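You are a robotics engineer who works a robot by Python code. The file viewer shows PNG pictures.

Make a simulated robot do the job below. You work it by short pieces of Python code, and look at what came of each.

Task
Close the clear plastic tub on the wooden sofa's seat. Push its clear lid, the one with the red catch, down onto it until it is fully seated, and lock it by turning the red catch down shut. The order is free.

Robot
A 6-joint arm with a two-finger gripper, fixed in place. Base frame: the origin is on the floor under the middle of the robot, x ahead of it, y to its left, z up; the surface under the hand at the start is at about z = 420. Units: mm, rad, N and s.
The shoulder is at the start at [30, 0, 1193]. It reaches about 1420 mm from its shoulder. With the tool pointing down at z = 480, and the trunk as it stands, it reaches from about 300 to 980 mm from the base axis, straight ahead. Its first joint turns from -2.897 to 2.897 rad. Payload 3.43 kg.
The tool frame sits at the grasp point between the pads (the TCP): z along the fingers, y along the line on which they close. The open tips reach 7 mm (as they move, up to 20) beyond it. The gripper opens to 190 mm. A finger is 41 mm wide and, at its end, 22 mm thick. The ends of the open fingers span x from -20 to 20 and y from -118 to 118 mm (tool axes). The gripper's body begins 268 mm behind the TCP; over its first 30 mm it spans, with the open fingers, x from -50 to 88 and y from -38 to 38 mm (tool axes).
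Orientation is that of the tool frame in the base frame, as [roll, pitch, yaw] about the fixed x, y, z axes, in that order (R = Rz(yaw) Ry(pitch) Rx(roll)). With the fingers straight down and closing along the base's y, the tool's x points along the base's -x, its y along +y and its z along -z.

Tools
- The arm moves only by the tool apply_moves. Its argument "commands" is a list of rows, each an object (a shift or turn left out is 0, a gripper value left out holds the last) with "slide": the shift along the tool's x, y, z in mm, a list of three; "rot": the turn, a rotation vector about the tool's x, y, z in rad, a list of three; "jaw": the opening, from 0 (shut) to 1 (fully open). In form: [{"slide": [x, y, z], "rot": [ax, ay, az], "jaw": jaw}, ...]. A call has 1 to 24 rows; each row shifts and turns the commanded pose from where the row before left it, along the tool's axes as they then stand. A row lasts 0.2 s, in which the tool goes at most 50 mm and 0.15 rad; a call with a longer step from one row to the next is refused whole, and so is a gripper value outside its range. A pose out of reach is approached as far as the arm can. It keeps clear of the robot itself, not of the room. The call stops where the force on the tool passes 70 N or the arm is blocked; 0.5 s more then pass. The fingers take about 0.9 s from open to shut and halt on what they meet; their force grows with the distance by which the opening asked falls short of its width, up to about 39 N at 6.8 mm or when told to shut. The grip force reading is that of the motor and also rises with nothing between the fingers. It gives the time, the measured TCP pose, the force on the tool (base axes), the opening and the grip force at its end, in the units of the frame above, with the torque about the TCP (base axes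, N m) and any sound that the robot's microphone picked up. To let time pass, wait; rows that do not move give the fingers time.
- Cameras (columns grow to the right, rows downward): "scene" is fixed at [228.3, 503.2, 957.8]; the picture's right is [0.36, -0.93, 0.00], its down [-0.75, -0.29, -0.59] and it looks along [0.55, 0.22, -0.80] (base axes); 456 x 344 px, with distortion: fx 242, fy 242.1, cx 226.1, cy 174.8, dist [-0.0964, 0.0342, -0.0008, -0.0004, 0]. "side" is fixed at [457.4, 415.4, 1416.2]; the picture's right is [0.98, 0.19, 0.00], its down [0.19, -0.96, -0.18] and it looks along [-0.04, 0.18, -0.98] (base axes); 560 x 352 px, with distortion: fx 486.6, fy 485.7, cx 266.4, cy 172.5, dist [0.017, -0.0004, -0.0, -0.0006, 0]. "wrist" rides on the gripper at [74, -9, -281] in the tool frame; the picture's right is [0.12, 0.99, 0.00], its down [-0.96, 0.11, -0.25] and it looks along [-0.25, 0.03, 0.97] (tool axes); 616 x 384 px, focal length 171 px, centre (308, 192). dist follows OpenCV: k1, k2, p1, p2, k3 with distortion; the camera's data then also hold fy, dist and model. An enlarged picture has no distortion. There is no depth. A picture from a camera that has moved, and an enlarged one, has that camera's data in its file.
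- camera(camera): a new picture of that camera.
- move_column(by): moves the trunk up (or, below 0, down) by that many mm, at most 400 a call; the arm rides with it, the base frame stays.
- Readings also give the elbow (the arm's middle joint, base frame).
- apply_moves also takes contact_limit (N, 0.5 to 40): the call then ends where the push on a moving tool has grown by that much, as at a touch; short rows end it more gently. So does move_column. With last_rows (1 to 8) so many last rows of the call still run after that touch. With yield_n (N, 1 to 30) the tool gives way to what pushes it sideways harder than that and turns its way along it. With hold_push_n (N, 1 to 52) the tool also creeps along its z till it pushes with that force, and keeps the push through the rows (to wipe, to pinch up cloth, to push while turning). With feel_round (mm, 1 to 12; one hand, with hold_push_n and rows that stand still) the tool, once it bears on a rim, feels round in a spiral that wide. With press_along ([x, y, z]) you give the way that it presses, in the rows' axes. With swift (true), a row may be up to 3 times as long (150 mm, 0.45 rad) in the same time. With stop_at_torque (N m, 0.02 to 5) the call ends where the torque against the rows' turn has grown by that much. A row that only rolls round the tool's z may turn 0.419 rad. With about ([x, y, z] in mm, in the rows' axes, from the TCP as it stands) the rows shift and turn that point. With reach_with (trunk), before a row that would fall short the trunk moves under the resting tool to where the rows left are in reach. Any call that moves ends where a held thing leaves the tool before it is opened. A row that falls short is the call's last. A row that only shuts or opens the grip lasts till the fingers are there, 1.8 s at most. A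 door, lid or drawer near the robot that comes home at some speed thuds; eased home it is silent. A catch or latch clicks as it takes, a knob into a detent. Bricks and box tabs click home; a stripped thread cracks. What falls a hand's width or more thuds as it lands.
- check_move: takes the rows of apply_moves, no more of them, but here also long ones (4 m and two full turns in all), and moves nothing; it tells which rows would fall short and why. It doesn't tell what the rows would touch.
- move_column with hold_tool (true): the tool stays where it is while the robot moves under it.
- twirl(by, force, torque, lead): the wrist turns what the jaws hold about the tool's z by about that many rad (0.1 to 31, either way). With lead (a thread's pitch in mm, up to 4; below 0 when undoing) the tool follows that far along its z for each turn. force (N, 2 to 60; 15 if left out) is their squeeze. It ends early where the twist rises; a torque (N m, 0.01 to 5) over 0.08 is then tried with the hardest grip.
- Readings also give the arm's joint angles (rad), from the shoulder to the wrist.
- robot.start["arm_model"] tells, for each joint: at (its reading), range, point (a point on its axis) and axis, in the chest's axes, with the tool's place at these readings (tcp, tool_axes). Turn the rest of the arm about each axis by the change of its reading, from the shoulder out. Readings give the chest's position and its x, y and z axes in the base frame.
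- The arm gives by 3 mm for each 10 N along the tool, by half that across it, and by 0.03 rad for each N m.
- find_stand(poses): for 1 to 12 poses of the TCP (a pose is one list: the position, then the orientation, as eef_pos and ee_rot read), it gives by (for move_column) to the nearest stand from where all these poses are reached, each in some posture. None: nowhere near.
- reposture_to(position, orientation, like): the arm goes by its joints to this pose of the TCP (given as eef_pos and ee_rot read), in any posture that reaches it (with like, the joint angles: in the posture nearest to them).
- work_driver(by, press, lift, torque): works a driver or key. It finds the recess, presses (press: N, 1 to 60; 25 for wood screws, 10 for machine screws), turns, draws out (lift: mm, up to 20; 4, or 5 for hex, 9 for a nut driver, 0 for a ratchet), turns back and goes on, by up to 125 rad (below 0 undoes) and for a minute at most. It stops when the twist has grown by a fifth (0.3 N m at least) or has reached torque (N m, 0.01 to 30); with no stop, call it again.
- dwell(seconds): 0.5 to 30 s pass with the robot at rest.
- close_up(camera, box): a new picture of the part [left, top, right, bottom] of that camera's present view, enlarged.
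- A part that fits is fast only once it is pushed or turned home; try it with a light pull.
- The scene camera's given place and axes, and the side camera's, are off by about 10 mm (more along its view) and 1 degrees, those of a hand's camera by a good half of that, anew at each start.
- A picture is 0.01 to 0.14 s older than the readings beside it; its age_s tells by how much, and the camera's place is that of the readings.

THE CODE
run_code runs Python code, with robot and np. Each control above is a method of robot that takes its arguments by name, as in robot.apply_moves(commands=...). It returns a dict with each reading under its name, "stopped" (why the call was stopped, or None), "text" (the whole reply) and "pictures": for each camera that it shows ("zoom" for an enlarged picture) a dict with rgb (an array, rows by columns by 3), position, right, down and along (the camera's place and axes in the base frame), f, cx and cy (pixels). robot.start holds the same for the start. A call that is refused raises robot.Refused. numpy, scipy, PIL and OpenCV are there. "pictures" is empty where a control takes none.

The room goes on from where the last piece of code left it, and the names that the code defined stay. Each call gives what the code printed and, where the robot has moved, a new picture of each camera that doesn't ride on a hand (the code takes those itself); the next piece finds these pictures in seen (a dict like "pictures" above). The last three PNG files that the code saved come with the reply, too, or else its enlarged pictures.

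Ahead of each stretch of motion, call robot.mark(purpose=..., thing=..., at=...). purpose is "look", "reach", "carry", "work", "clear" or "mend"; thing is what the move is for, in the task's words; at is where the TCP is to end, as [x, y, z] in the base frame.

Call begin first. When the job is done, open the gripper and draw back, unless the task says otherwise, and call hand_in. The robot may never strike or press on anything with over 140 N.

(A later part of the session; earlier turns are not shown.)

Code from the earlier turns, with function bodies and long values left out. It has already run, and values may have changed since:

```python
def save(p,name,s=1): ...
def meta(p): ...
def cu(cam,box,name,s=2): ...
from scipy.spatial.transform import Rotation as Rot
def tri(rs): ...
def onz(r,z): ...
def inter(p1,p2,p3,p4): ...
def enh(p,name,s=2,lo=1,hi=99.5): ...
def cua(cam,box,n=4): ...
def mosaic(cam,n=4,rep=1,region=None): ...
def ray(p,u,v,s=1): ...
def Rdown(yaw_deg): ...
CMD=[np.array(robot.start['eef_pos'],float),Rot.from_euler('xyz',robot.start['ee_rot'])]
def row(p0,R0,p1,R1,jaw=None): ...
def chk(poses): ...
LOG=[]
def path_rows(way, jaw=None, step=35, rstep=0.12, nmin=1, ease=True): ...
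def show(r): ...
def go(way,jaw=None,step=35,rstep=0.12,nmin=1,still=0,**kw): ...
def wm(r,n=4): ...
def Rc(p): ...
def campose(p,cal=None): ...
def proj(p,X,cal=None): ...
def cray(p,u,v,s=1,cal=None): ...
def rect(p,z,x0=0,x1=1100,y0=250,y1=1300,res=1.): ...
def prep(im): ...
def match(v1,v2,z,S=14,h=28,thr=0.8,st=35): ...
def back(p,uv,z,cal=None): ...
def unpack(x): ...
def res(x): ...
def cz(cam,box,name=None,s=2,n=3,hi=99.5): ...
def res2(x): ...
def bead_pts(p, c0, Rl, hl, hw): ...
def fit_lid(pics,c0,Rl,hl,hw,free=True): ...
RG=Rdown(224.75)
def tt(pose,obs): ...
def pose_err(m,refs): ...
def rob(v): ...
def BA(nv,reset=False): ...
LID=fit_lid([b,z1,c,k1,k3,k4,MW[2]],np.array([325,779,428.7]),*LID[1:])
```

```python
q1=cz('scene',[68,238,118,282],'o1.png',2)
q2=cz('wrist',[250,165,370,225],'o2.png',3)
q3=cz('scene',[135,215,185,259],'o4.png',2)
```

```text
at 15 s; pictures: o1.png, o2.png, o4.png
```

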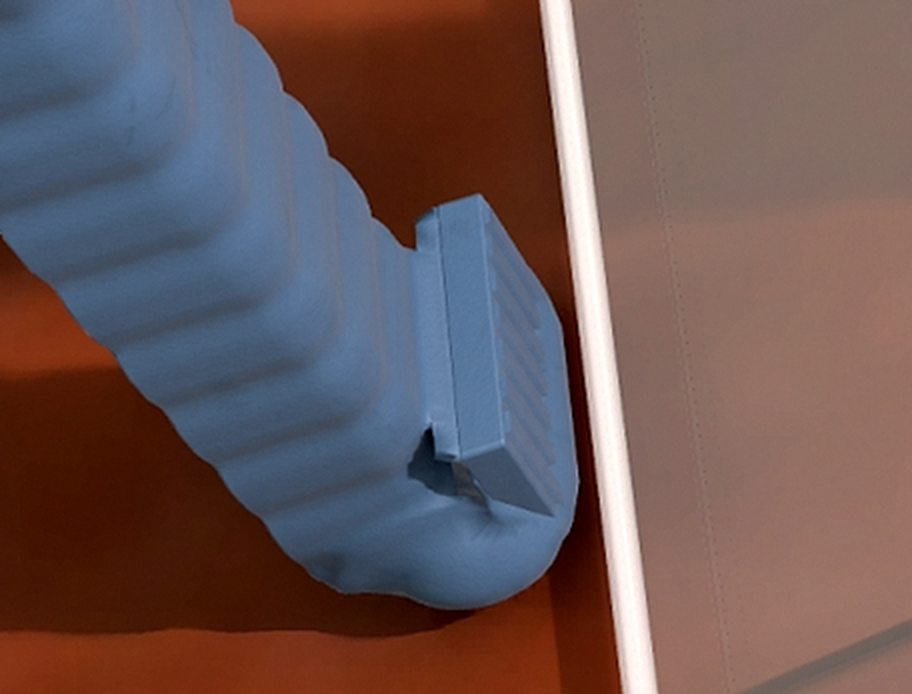

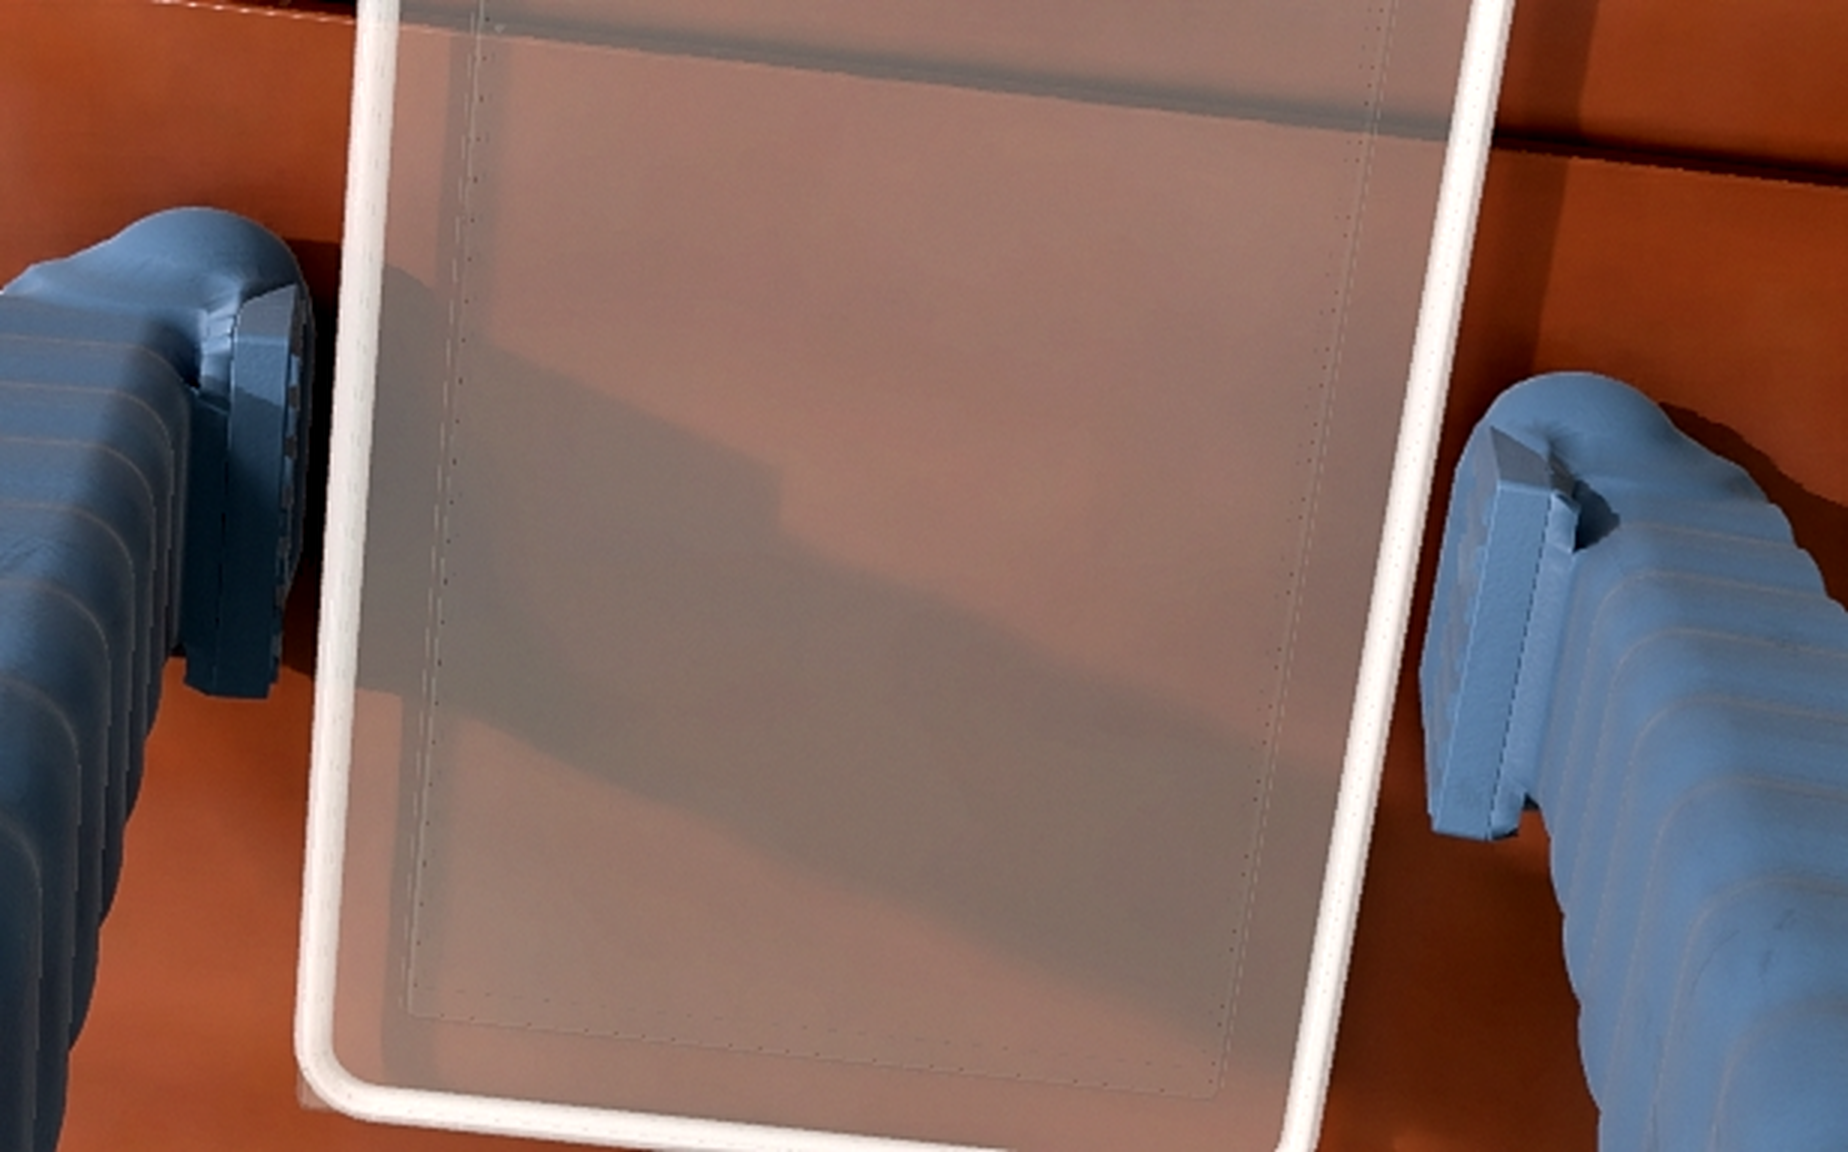

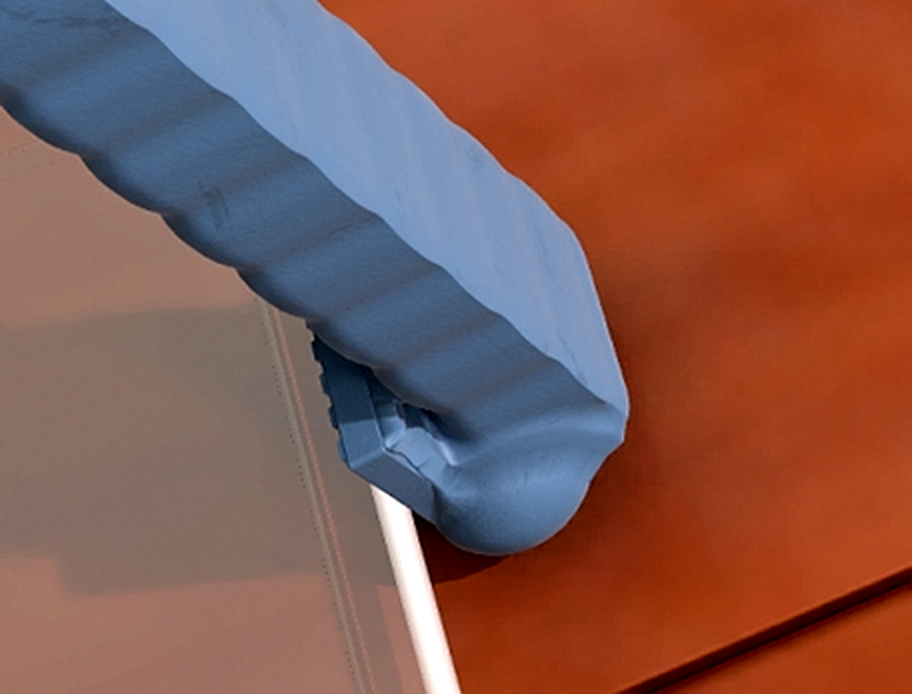

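```python
robot.mark(purpose='reach',thing='clear lid with the red catch',at=[323.4,778.2,435.5])
rows=[{'slide':[0,0,-0.3],'jaw':123/190},{'slide':[0,0,-0.2]},{'slide':[0,0,-0.2],'jaw':119/190},{'slide':[0,0,0]},{'slide':[0,0,0]},{'slide':[0,0,0]}]
r=robot.apply_moves(commands=rows); show(r); CMD[0][2]+=0.7
q1=cz('scene',[68,238,118,282],'o1.png',2)
q2=cz('wrist',[250,165,370,225],'o2.png',2)
```

```text
clock: 17.1 | eef_pos: [323.3, 779.0, 438.7] | ee_rot: [3.133, 0.001, -2.364] | contact_force: [-1.9, -0.9, 11.1] | mean force: [-1.9, -0.8, 9.03] | moment: [0.17, 0.23, 0.09] | width: 118.1 | grip_force: 1.5 | trunk travel left (down, up): [-170.0, 270.0] | chest position: [0.2, -1.6, 1192.9]
at 17 s; pictures: scene, side, o1.png, o2.png
```

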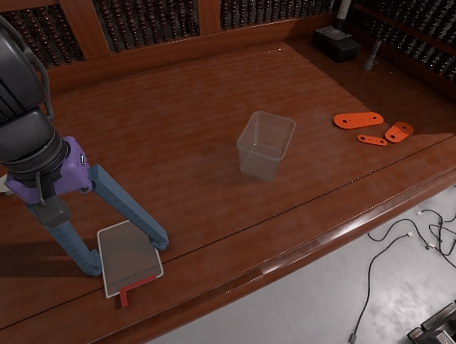

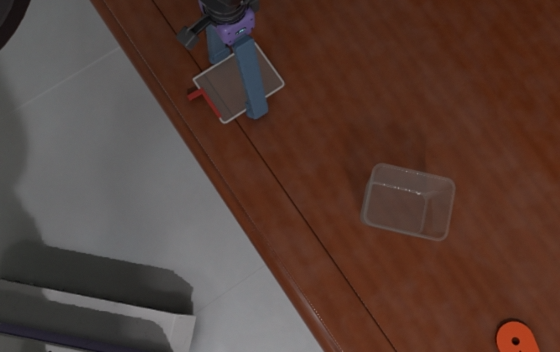

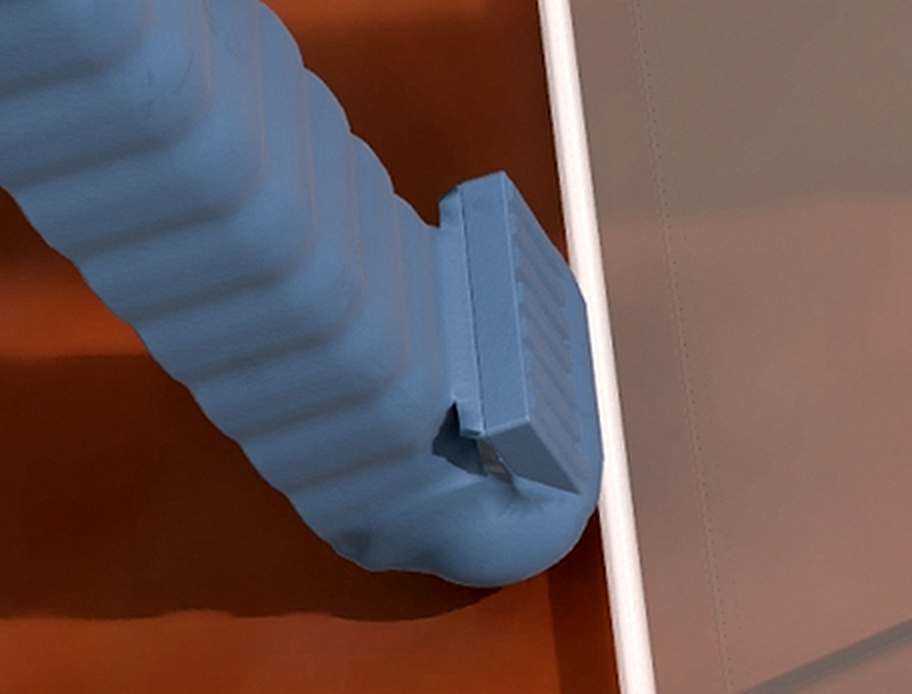

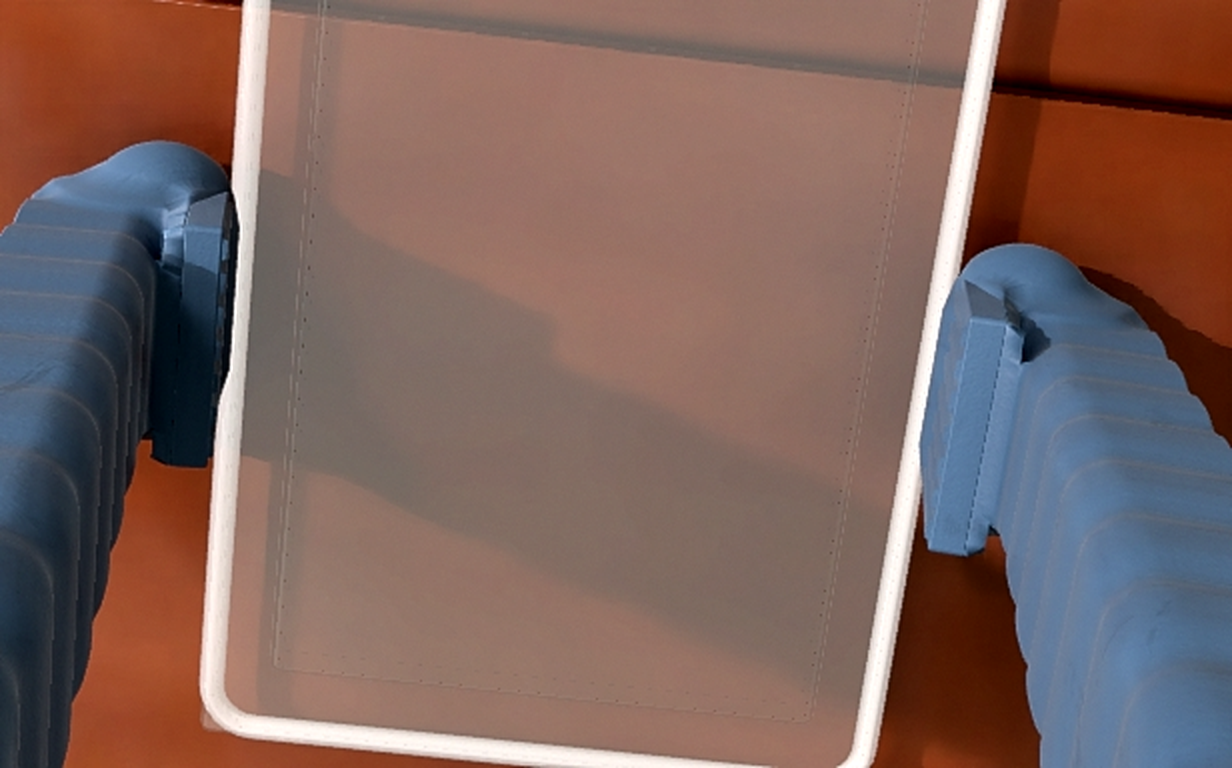

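```python
robot.mark(purpose='mend',thing='clear lid with the red catch',at=[323.4,778.2,436.6])
r=go([([323.4,778.2,436.7],RG)],jaw=123.5/190,nmin=2,still=4)
print(robot.camera(camera='wrist')['pictures']['wrist']['position'])
q2=cz('wrist',[250,165,370,225],'o2.png',2)
```

```text
clock: 19.6 | eef_pos: [323.6, 776.7, 437.0] | ee_rot: [-3.138, 0.001, -2.364] | contact_force: [-0.5, -0.3, 0.6] | mean force: [0.17, -0.44, 0.81] | moment: [0.04, 0.06, 0.0] | width: 123.3 | grip_force: 0.3 | trunk travel left (down, up): [-170.0, 270.0] | chest position: [0.5, -1.1, 1192.9]
[277.7 718.5 716.4]
at 20 s; pictures: scene, side, o2.png
```

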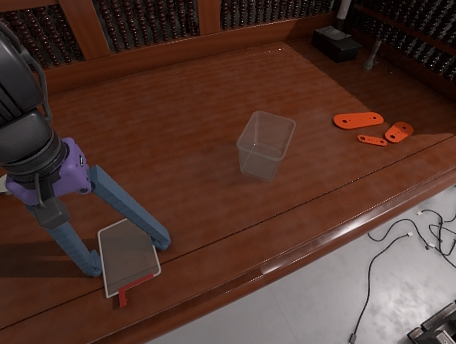

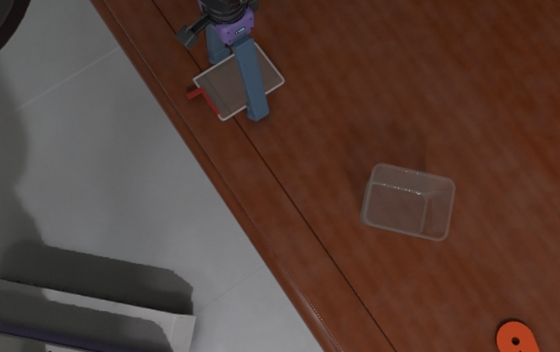

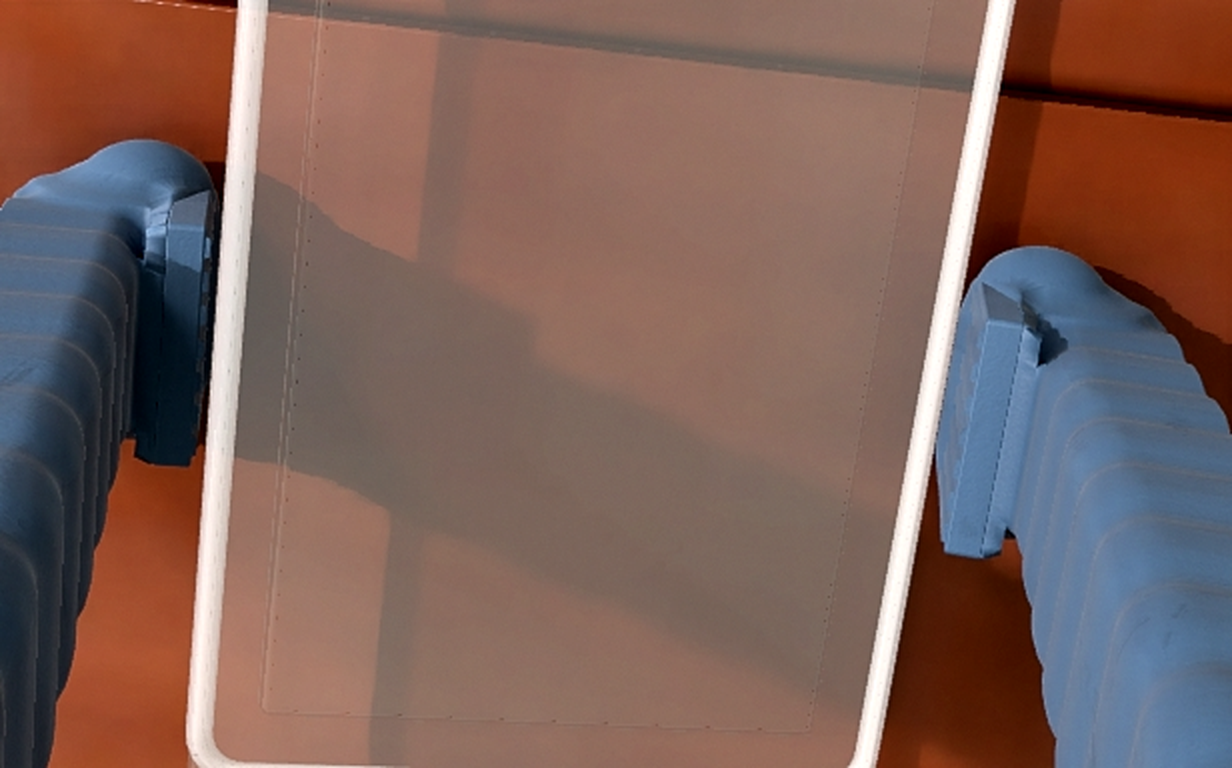

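```python
n1=cz('wrist',[235,105,385,245],'n1.png',2)
n2=cz('scene',[70,200,190,320],'n2.png',3)
n3=cz('side',[175,35,295,130],'n3.png',2)
Lt=(LID[0]+[-1,1,6],LID[1]*Rot.from_rotvec([0.15,0,0]),LID[2],LID[3])
Lt=fit_lid([n2,n3],*Lt,free=False)
Lt=fit_lid([n2,n3],*Lt,free=False)
print(Lt[0]+Lt[1].apply([0,59.5,0]),Lt[0]+Lt[1].apply([0,-59.5,0]))
```

```text
lid [323.762 778.651 437.252] [   9.303   -0.028 -135.647] 77.59458978571355 59.52388852498033 n [12 39 24 28] res 0.06333975543021102 bead 3.875
lid [323.753 778.669 437.215] [   9.295   -0.017 -135.651] 77.59458978571355 59.52388852498033 n [12 39 24 27] res 0.06339219418318073 bead 3.875
[364.802 736.682 446.825] [282.705 820.656 427.605]
at 20 s; pictures: n1.png, n2.png, n3.png
```

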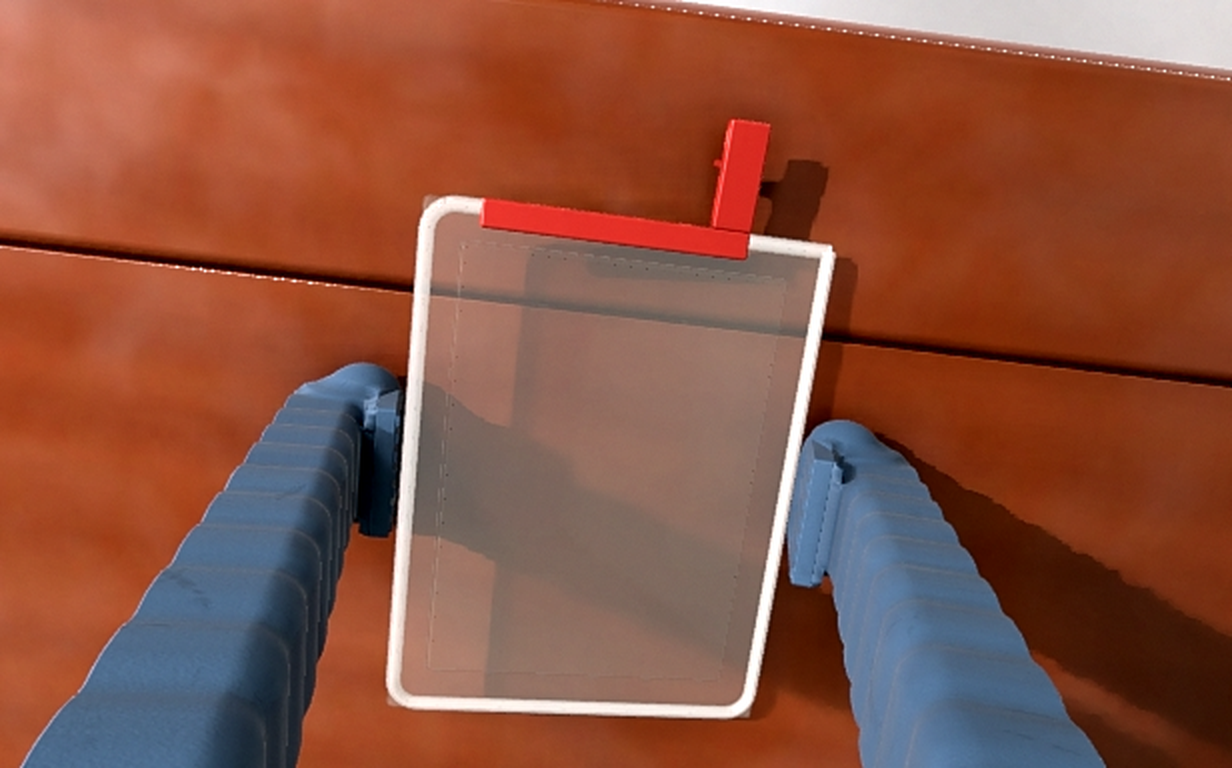

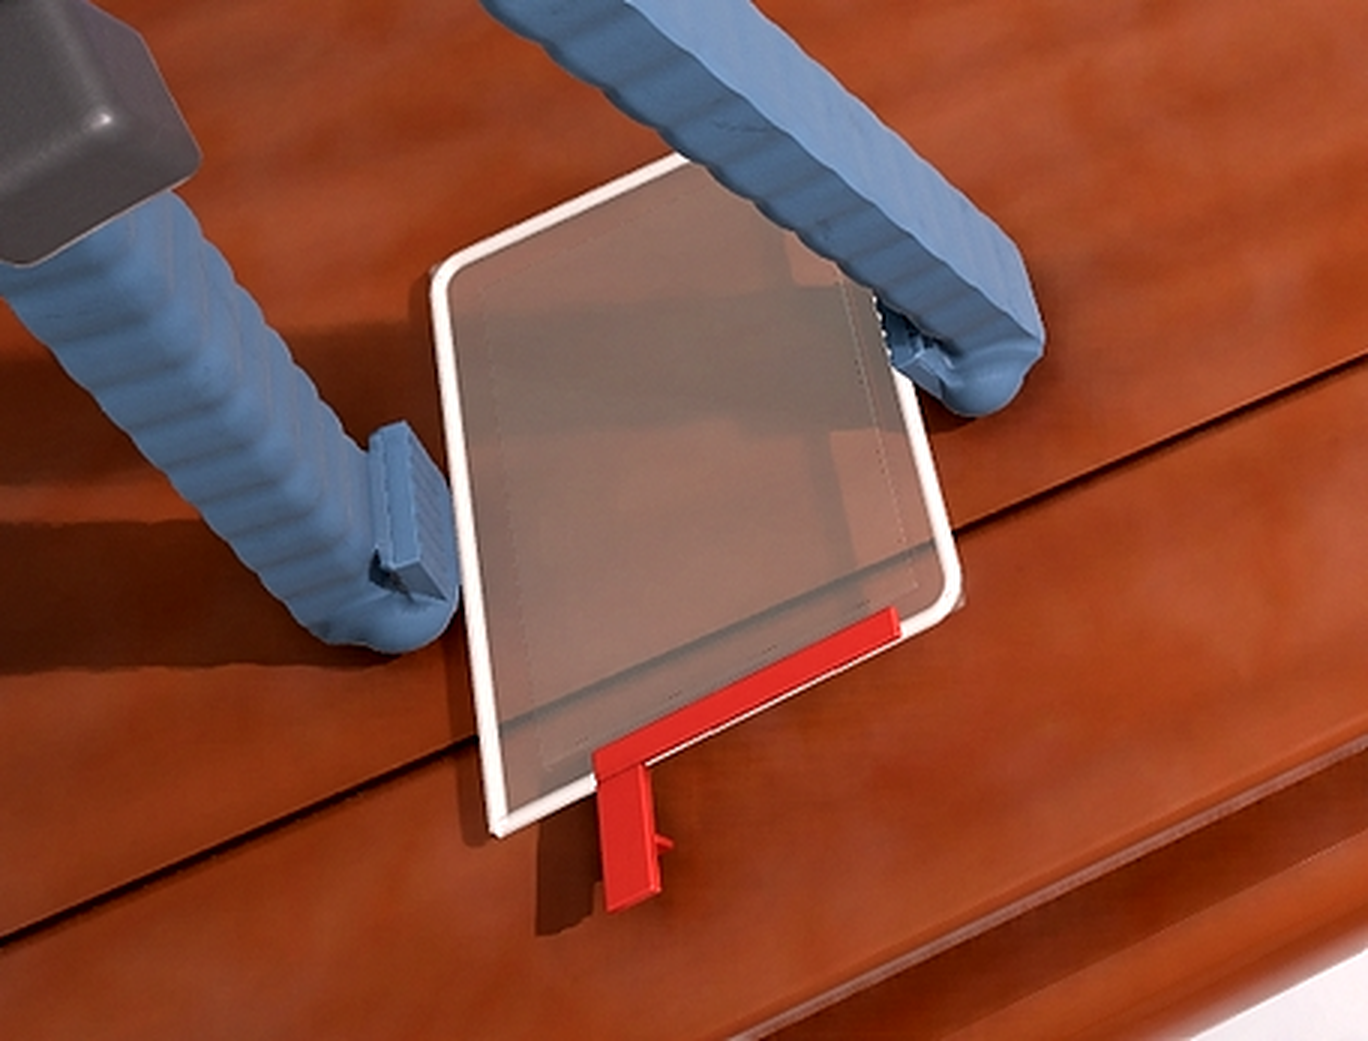

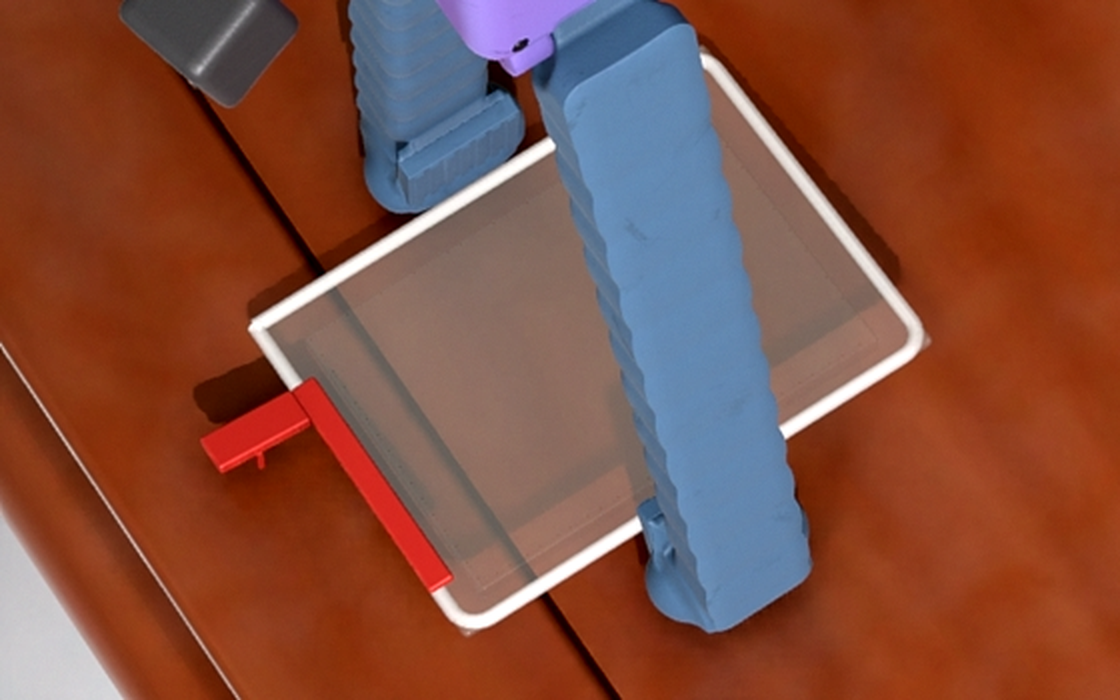

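```python
robot.mark(purpose='mend',thing='clear lid with the red catch',at=[323.2,778.5,436.5])
r=go([([323.2,778.5,436.5],RG)],jaw=128/190,nmin=1,still=3)
q2=cz('wrist',[250,165,370,225],'o2.png',2)
n2=cz('scene',[70,200,190,320]); n3=cz('side',[175,35,295,130])
Lt=fit_lid([n2,n3],LID[0]+[-1,1,0],*LID[1:],free=False)
```

```text
clock: 20.8 | eef_pos: [323.9, 777.3, 436.0] | ee_rot: [-3.138, 0.001, -2.364] | contact_force: [0.7, 0.2, 0.6] | mean force: [-0.34, -0.06, 0.19] | moment: [0.01, 0.0, 0.01] | width: 128.6 | grip_force: 0.2 | trunk travel left (down, up): [-170.0, 270.0] | chest position: [0.5, -1.1, 1192.9]
lid [325.244 777.272 429.212] [   0.009   -0.051 -135.592] 77.59458978571355 59.52388852498033 n [12 40 25 42] res 0.058501179501127105 bead 3.75
at 21 s; pictures: scene, side, o2.png
```

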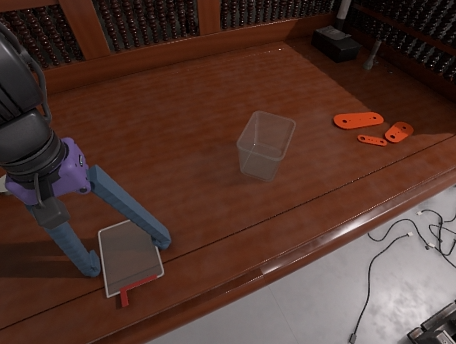

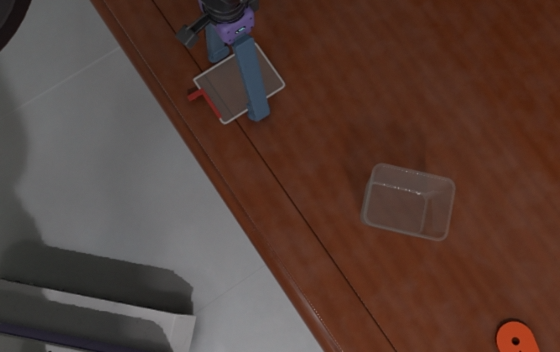

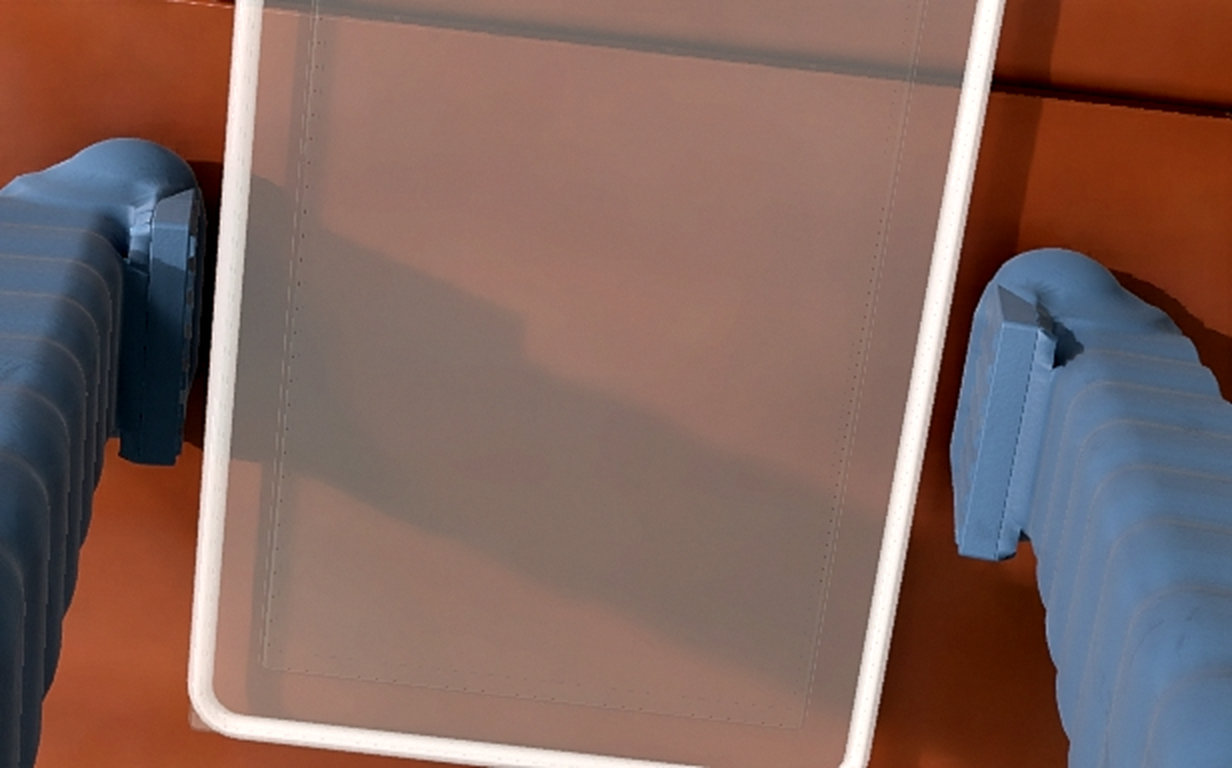

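```python
robot.mark(purpose='reach',thing='clear lid with the red catch',at=[323.9,777.8,436.6])
r=go([([323.9,777.8,436.7],RG)],jaw=124.6/190,still=1)
cz('wrist',[250,165,370,225],'o1.png',2)
r=go([([323.9,777.8,436.7],RG)],jaw=121.2/190,still=1)
cz('wrist',[250,165,370,225],'o2.png',2);
```

```text
clock: 21.2 | eef_pos: [324.0, 777.5, 435.0] | ee_rot: [-3.141, 0.0, -2.361] | contact_force: [0.9, -1.2, 1.4] | moment: [0.04, 0.04, 0.0] | width: 124.3 | grip_force: 0.3 | trunk travel left (down, up): [-170.0, 270.0] | chest position: [0.5, -1.1, 1192.9]
clock: 21.8 | eef_pos: [323.2, 777.9, 437.2] | ee_rot: [-3.139, 0.0, -2.361] | contact_force: [-0.1, 0.5, 0.4] | mean force: [0.09, 0.09, 1.08] | moment: [-0.05, -0.04, 0.02] | width: 121.5 | grip_force: 0.0 | trunk travel left (down, up): [-170.0, 270.0] | chest position: [0.5, -1.1, 1192.9]
at 22 s; pictures: scene, side, o1.png, o2.png
```

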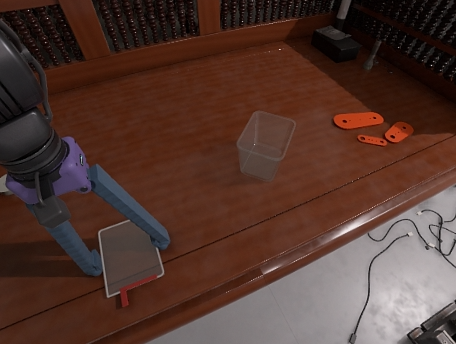

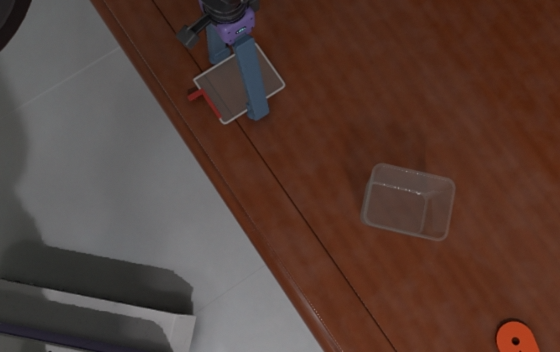

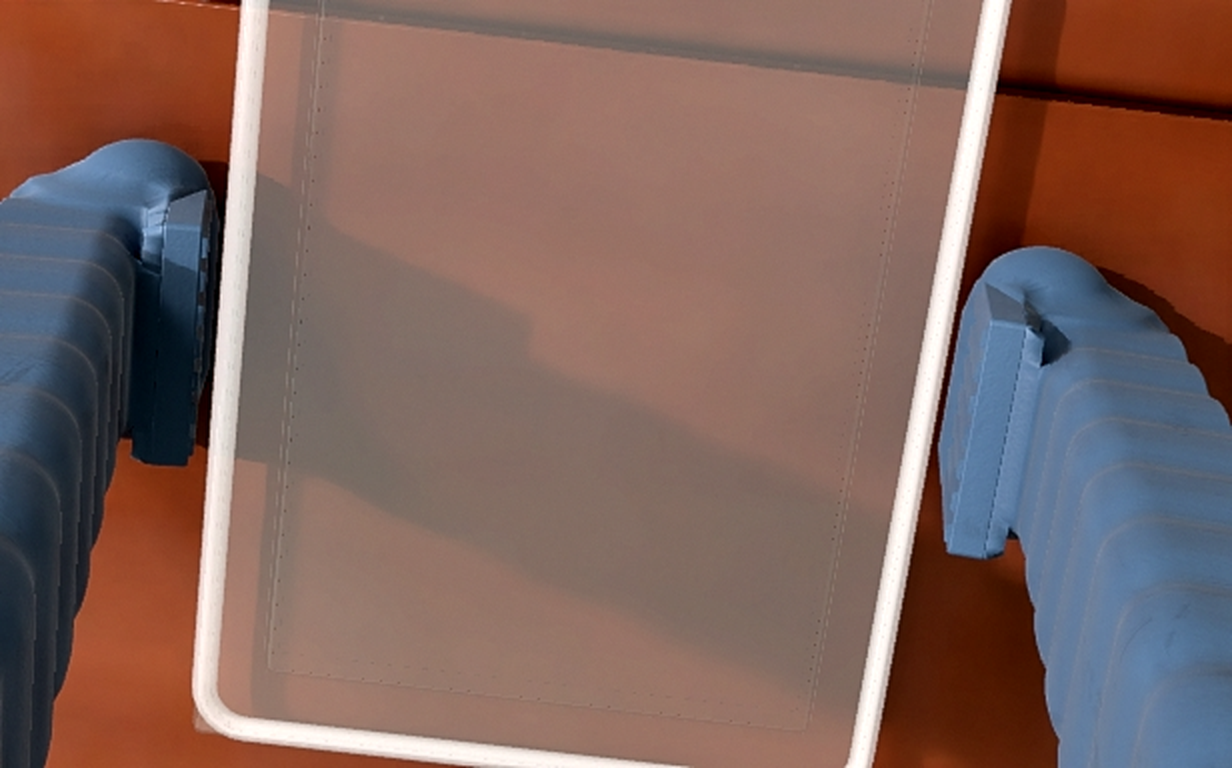

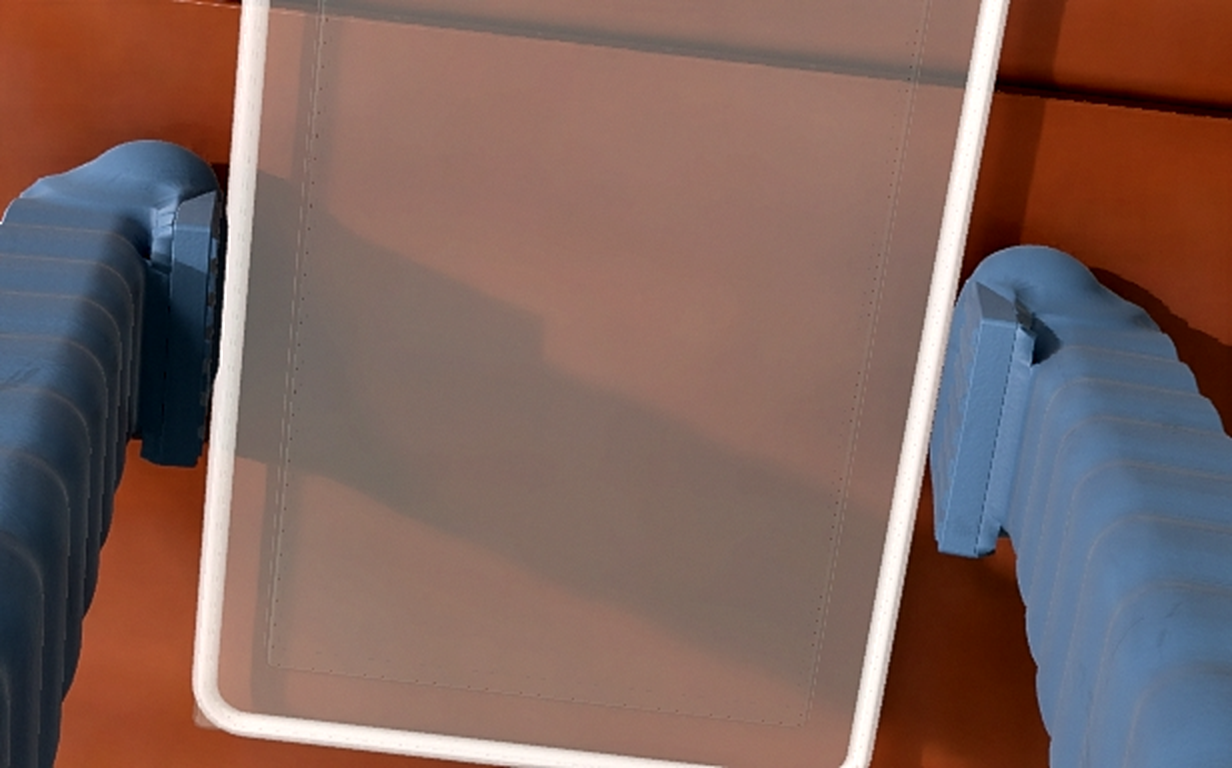

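```python
r=go([([323.9,777.8,435.9],RG)],still=2)
r=go([([323.9,777.8,435.9],RG)],jaw=117.7/190,still=2)
cz('wrist',[250,165,370,225],'o2.png',2);
```

```text
clock: 22.5 | eef_pos: [323.2, 777.9, 437.3] | ee_rot: [-3.139, 0.0, -2.361] | contact_force: [-0.9, 0.1, 0.8] | mean force: [-0.28, -0.05, 0.9] | moment: [-0.04, 0.0, -0.01] | width: 121.5 | grip_force: 0.0 | trunk travel left (down, up): [-170.0, 270.0] | chest position: [0.5, -1.1, 1192.9]
clock: 23.4 | eef_pos: [323.2, 778.4, 439.6] | ee_rot: [-3.126, 0.001, -2.362] | contact_force: [-2.6, -0.3, 10.7] | mean force: [-1.57, 0.41, 6.13] | moment: [-0.38, -0.29, -0.12] | width: 118.4 | grip_force: 3.1 | trunk travel left (down, up): [-170.0, 270.0] | chest position: [0.1, -1.5, 1192.9]
at 23 s; pictures: scene, side, o2.png
```

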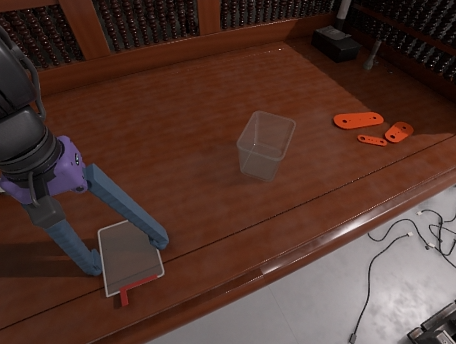

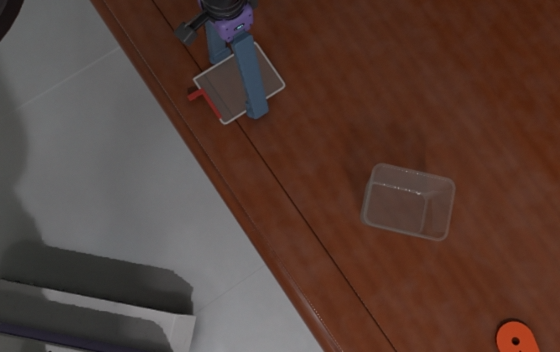

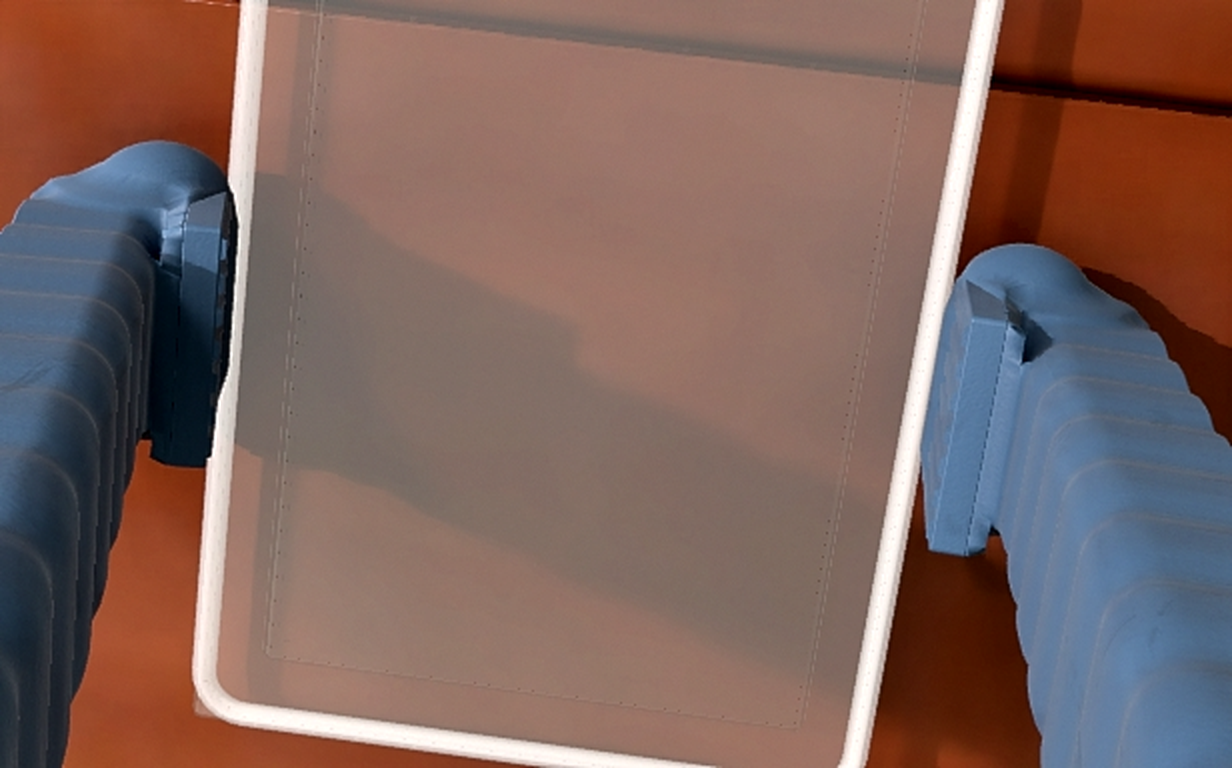

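```python
n2=cz('scene',[70,200,190,320]); n3=cz('side',[175,35,295,130])
Lt=fit_lid([n2,n3],Lt[0]+[0,0,2],Lt[1]*Rot.from_rotvec([-.03,0,0]),*Lt[2:],free=False)
e1=cz('scene',[110,235,260,344],'e1.png',3,hi=97)
e2=cz('wrist',[230,70,400,176],'e2.png',2,hi=75)
e3=cz('side',[140,60,270,200],'e3.png',2,hi=90)
```

```text
lid [325.741 776.698 430.816] [  -2.161    0.002 -135.728] 77.59458978571355 59.52388852498033 n [12 40 24 25] res 0.056851827861286404 bead 3.625
at 23 s; pictures: e1.png, e2.png, e3.png
```

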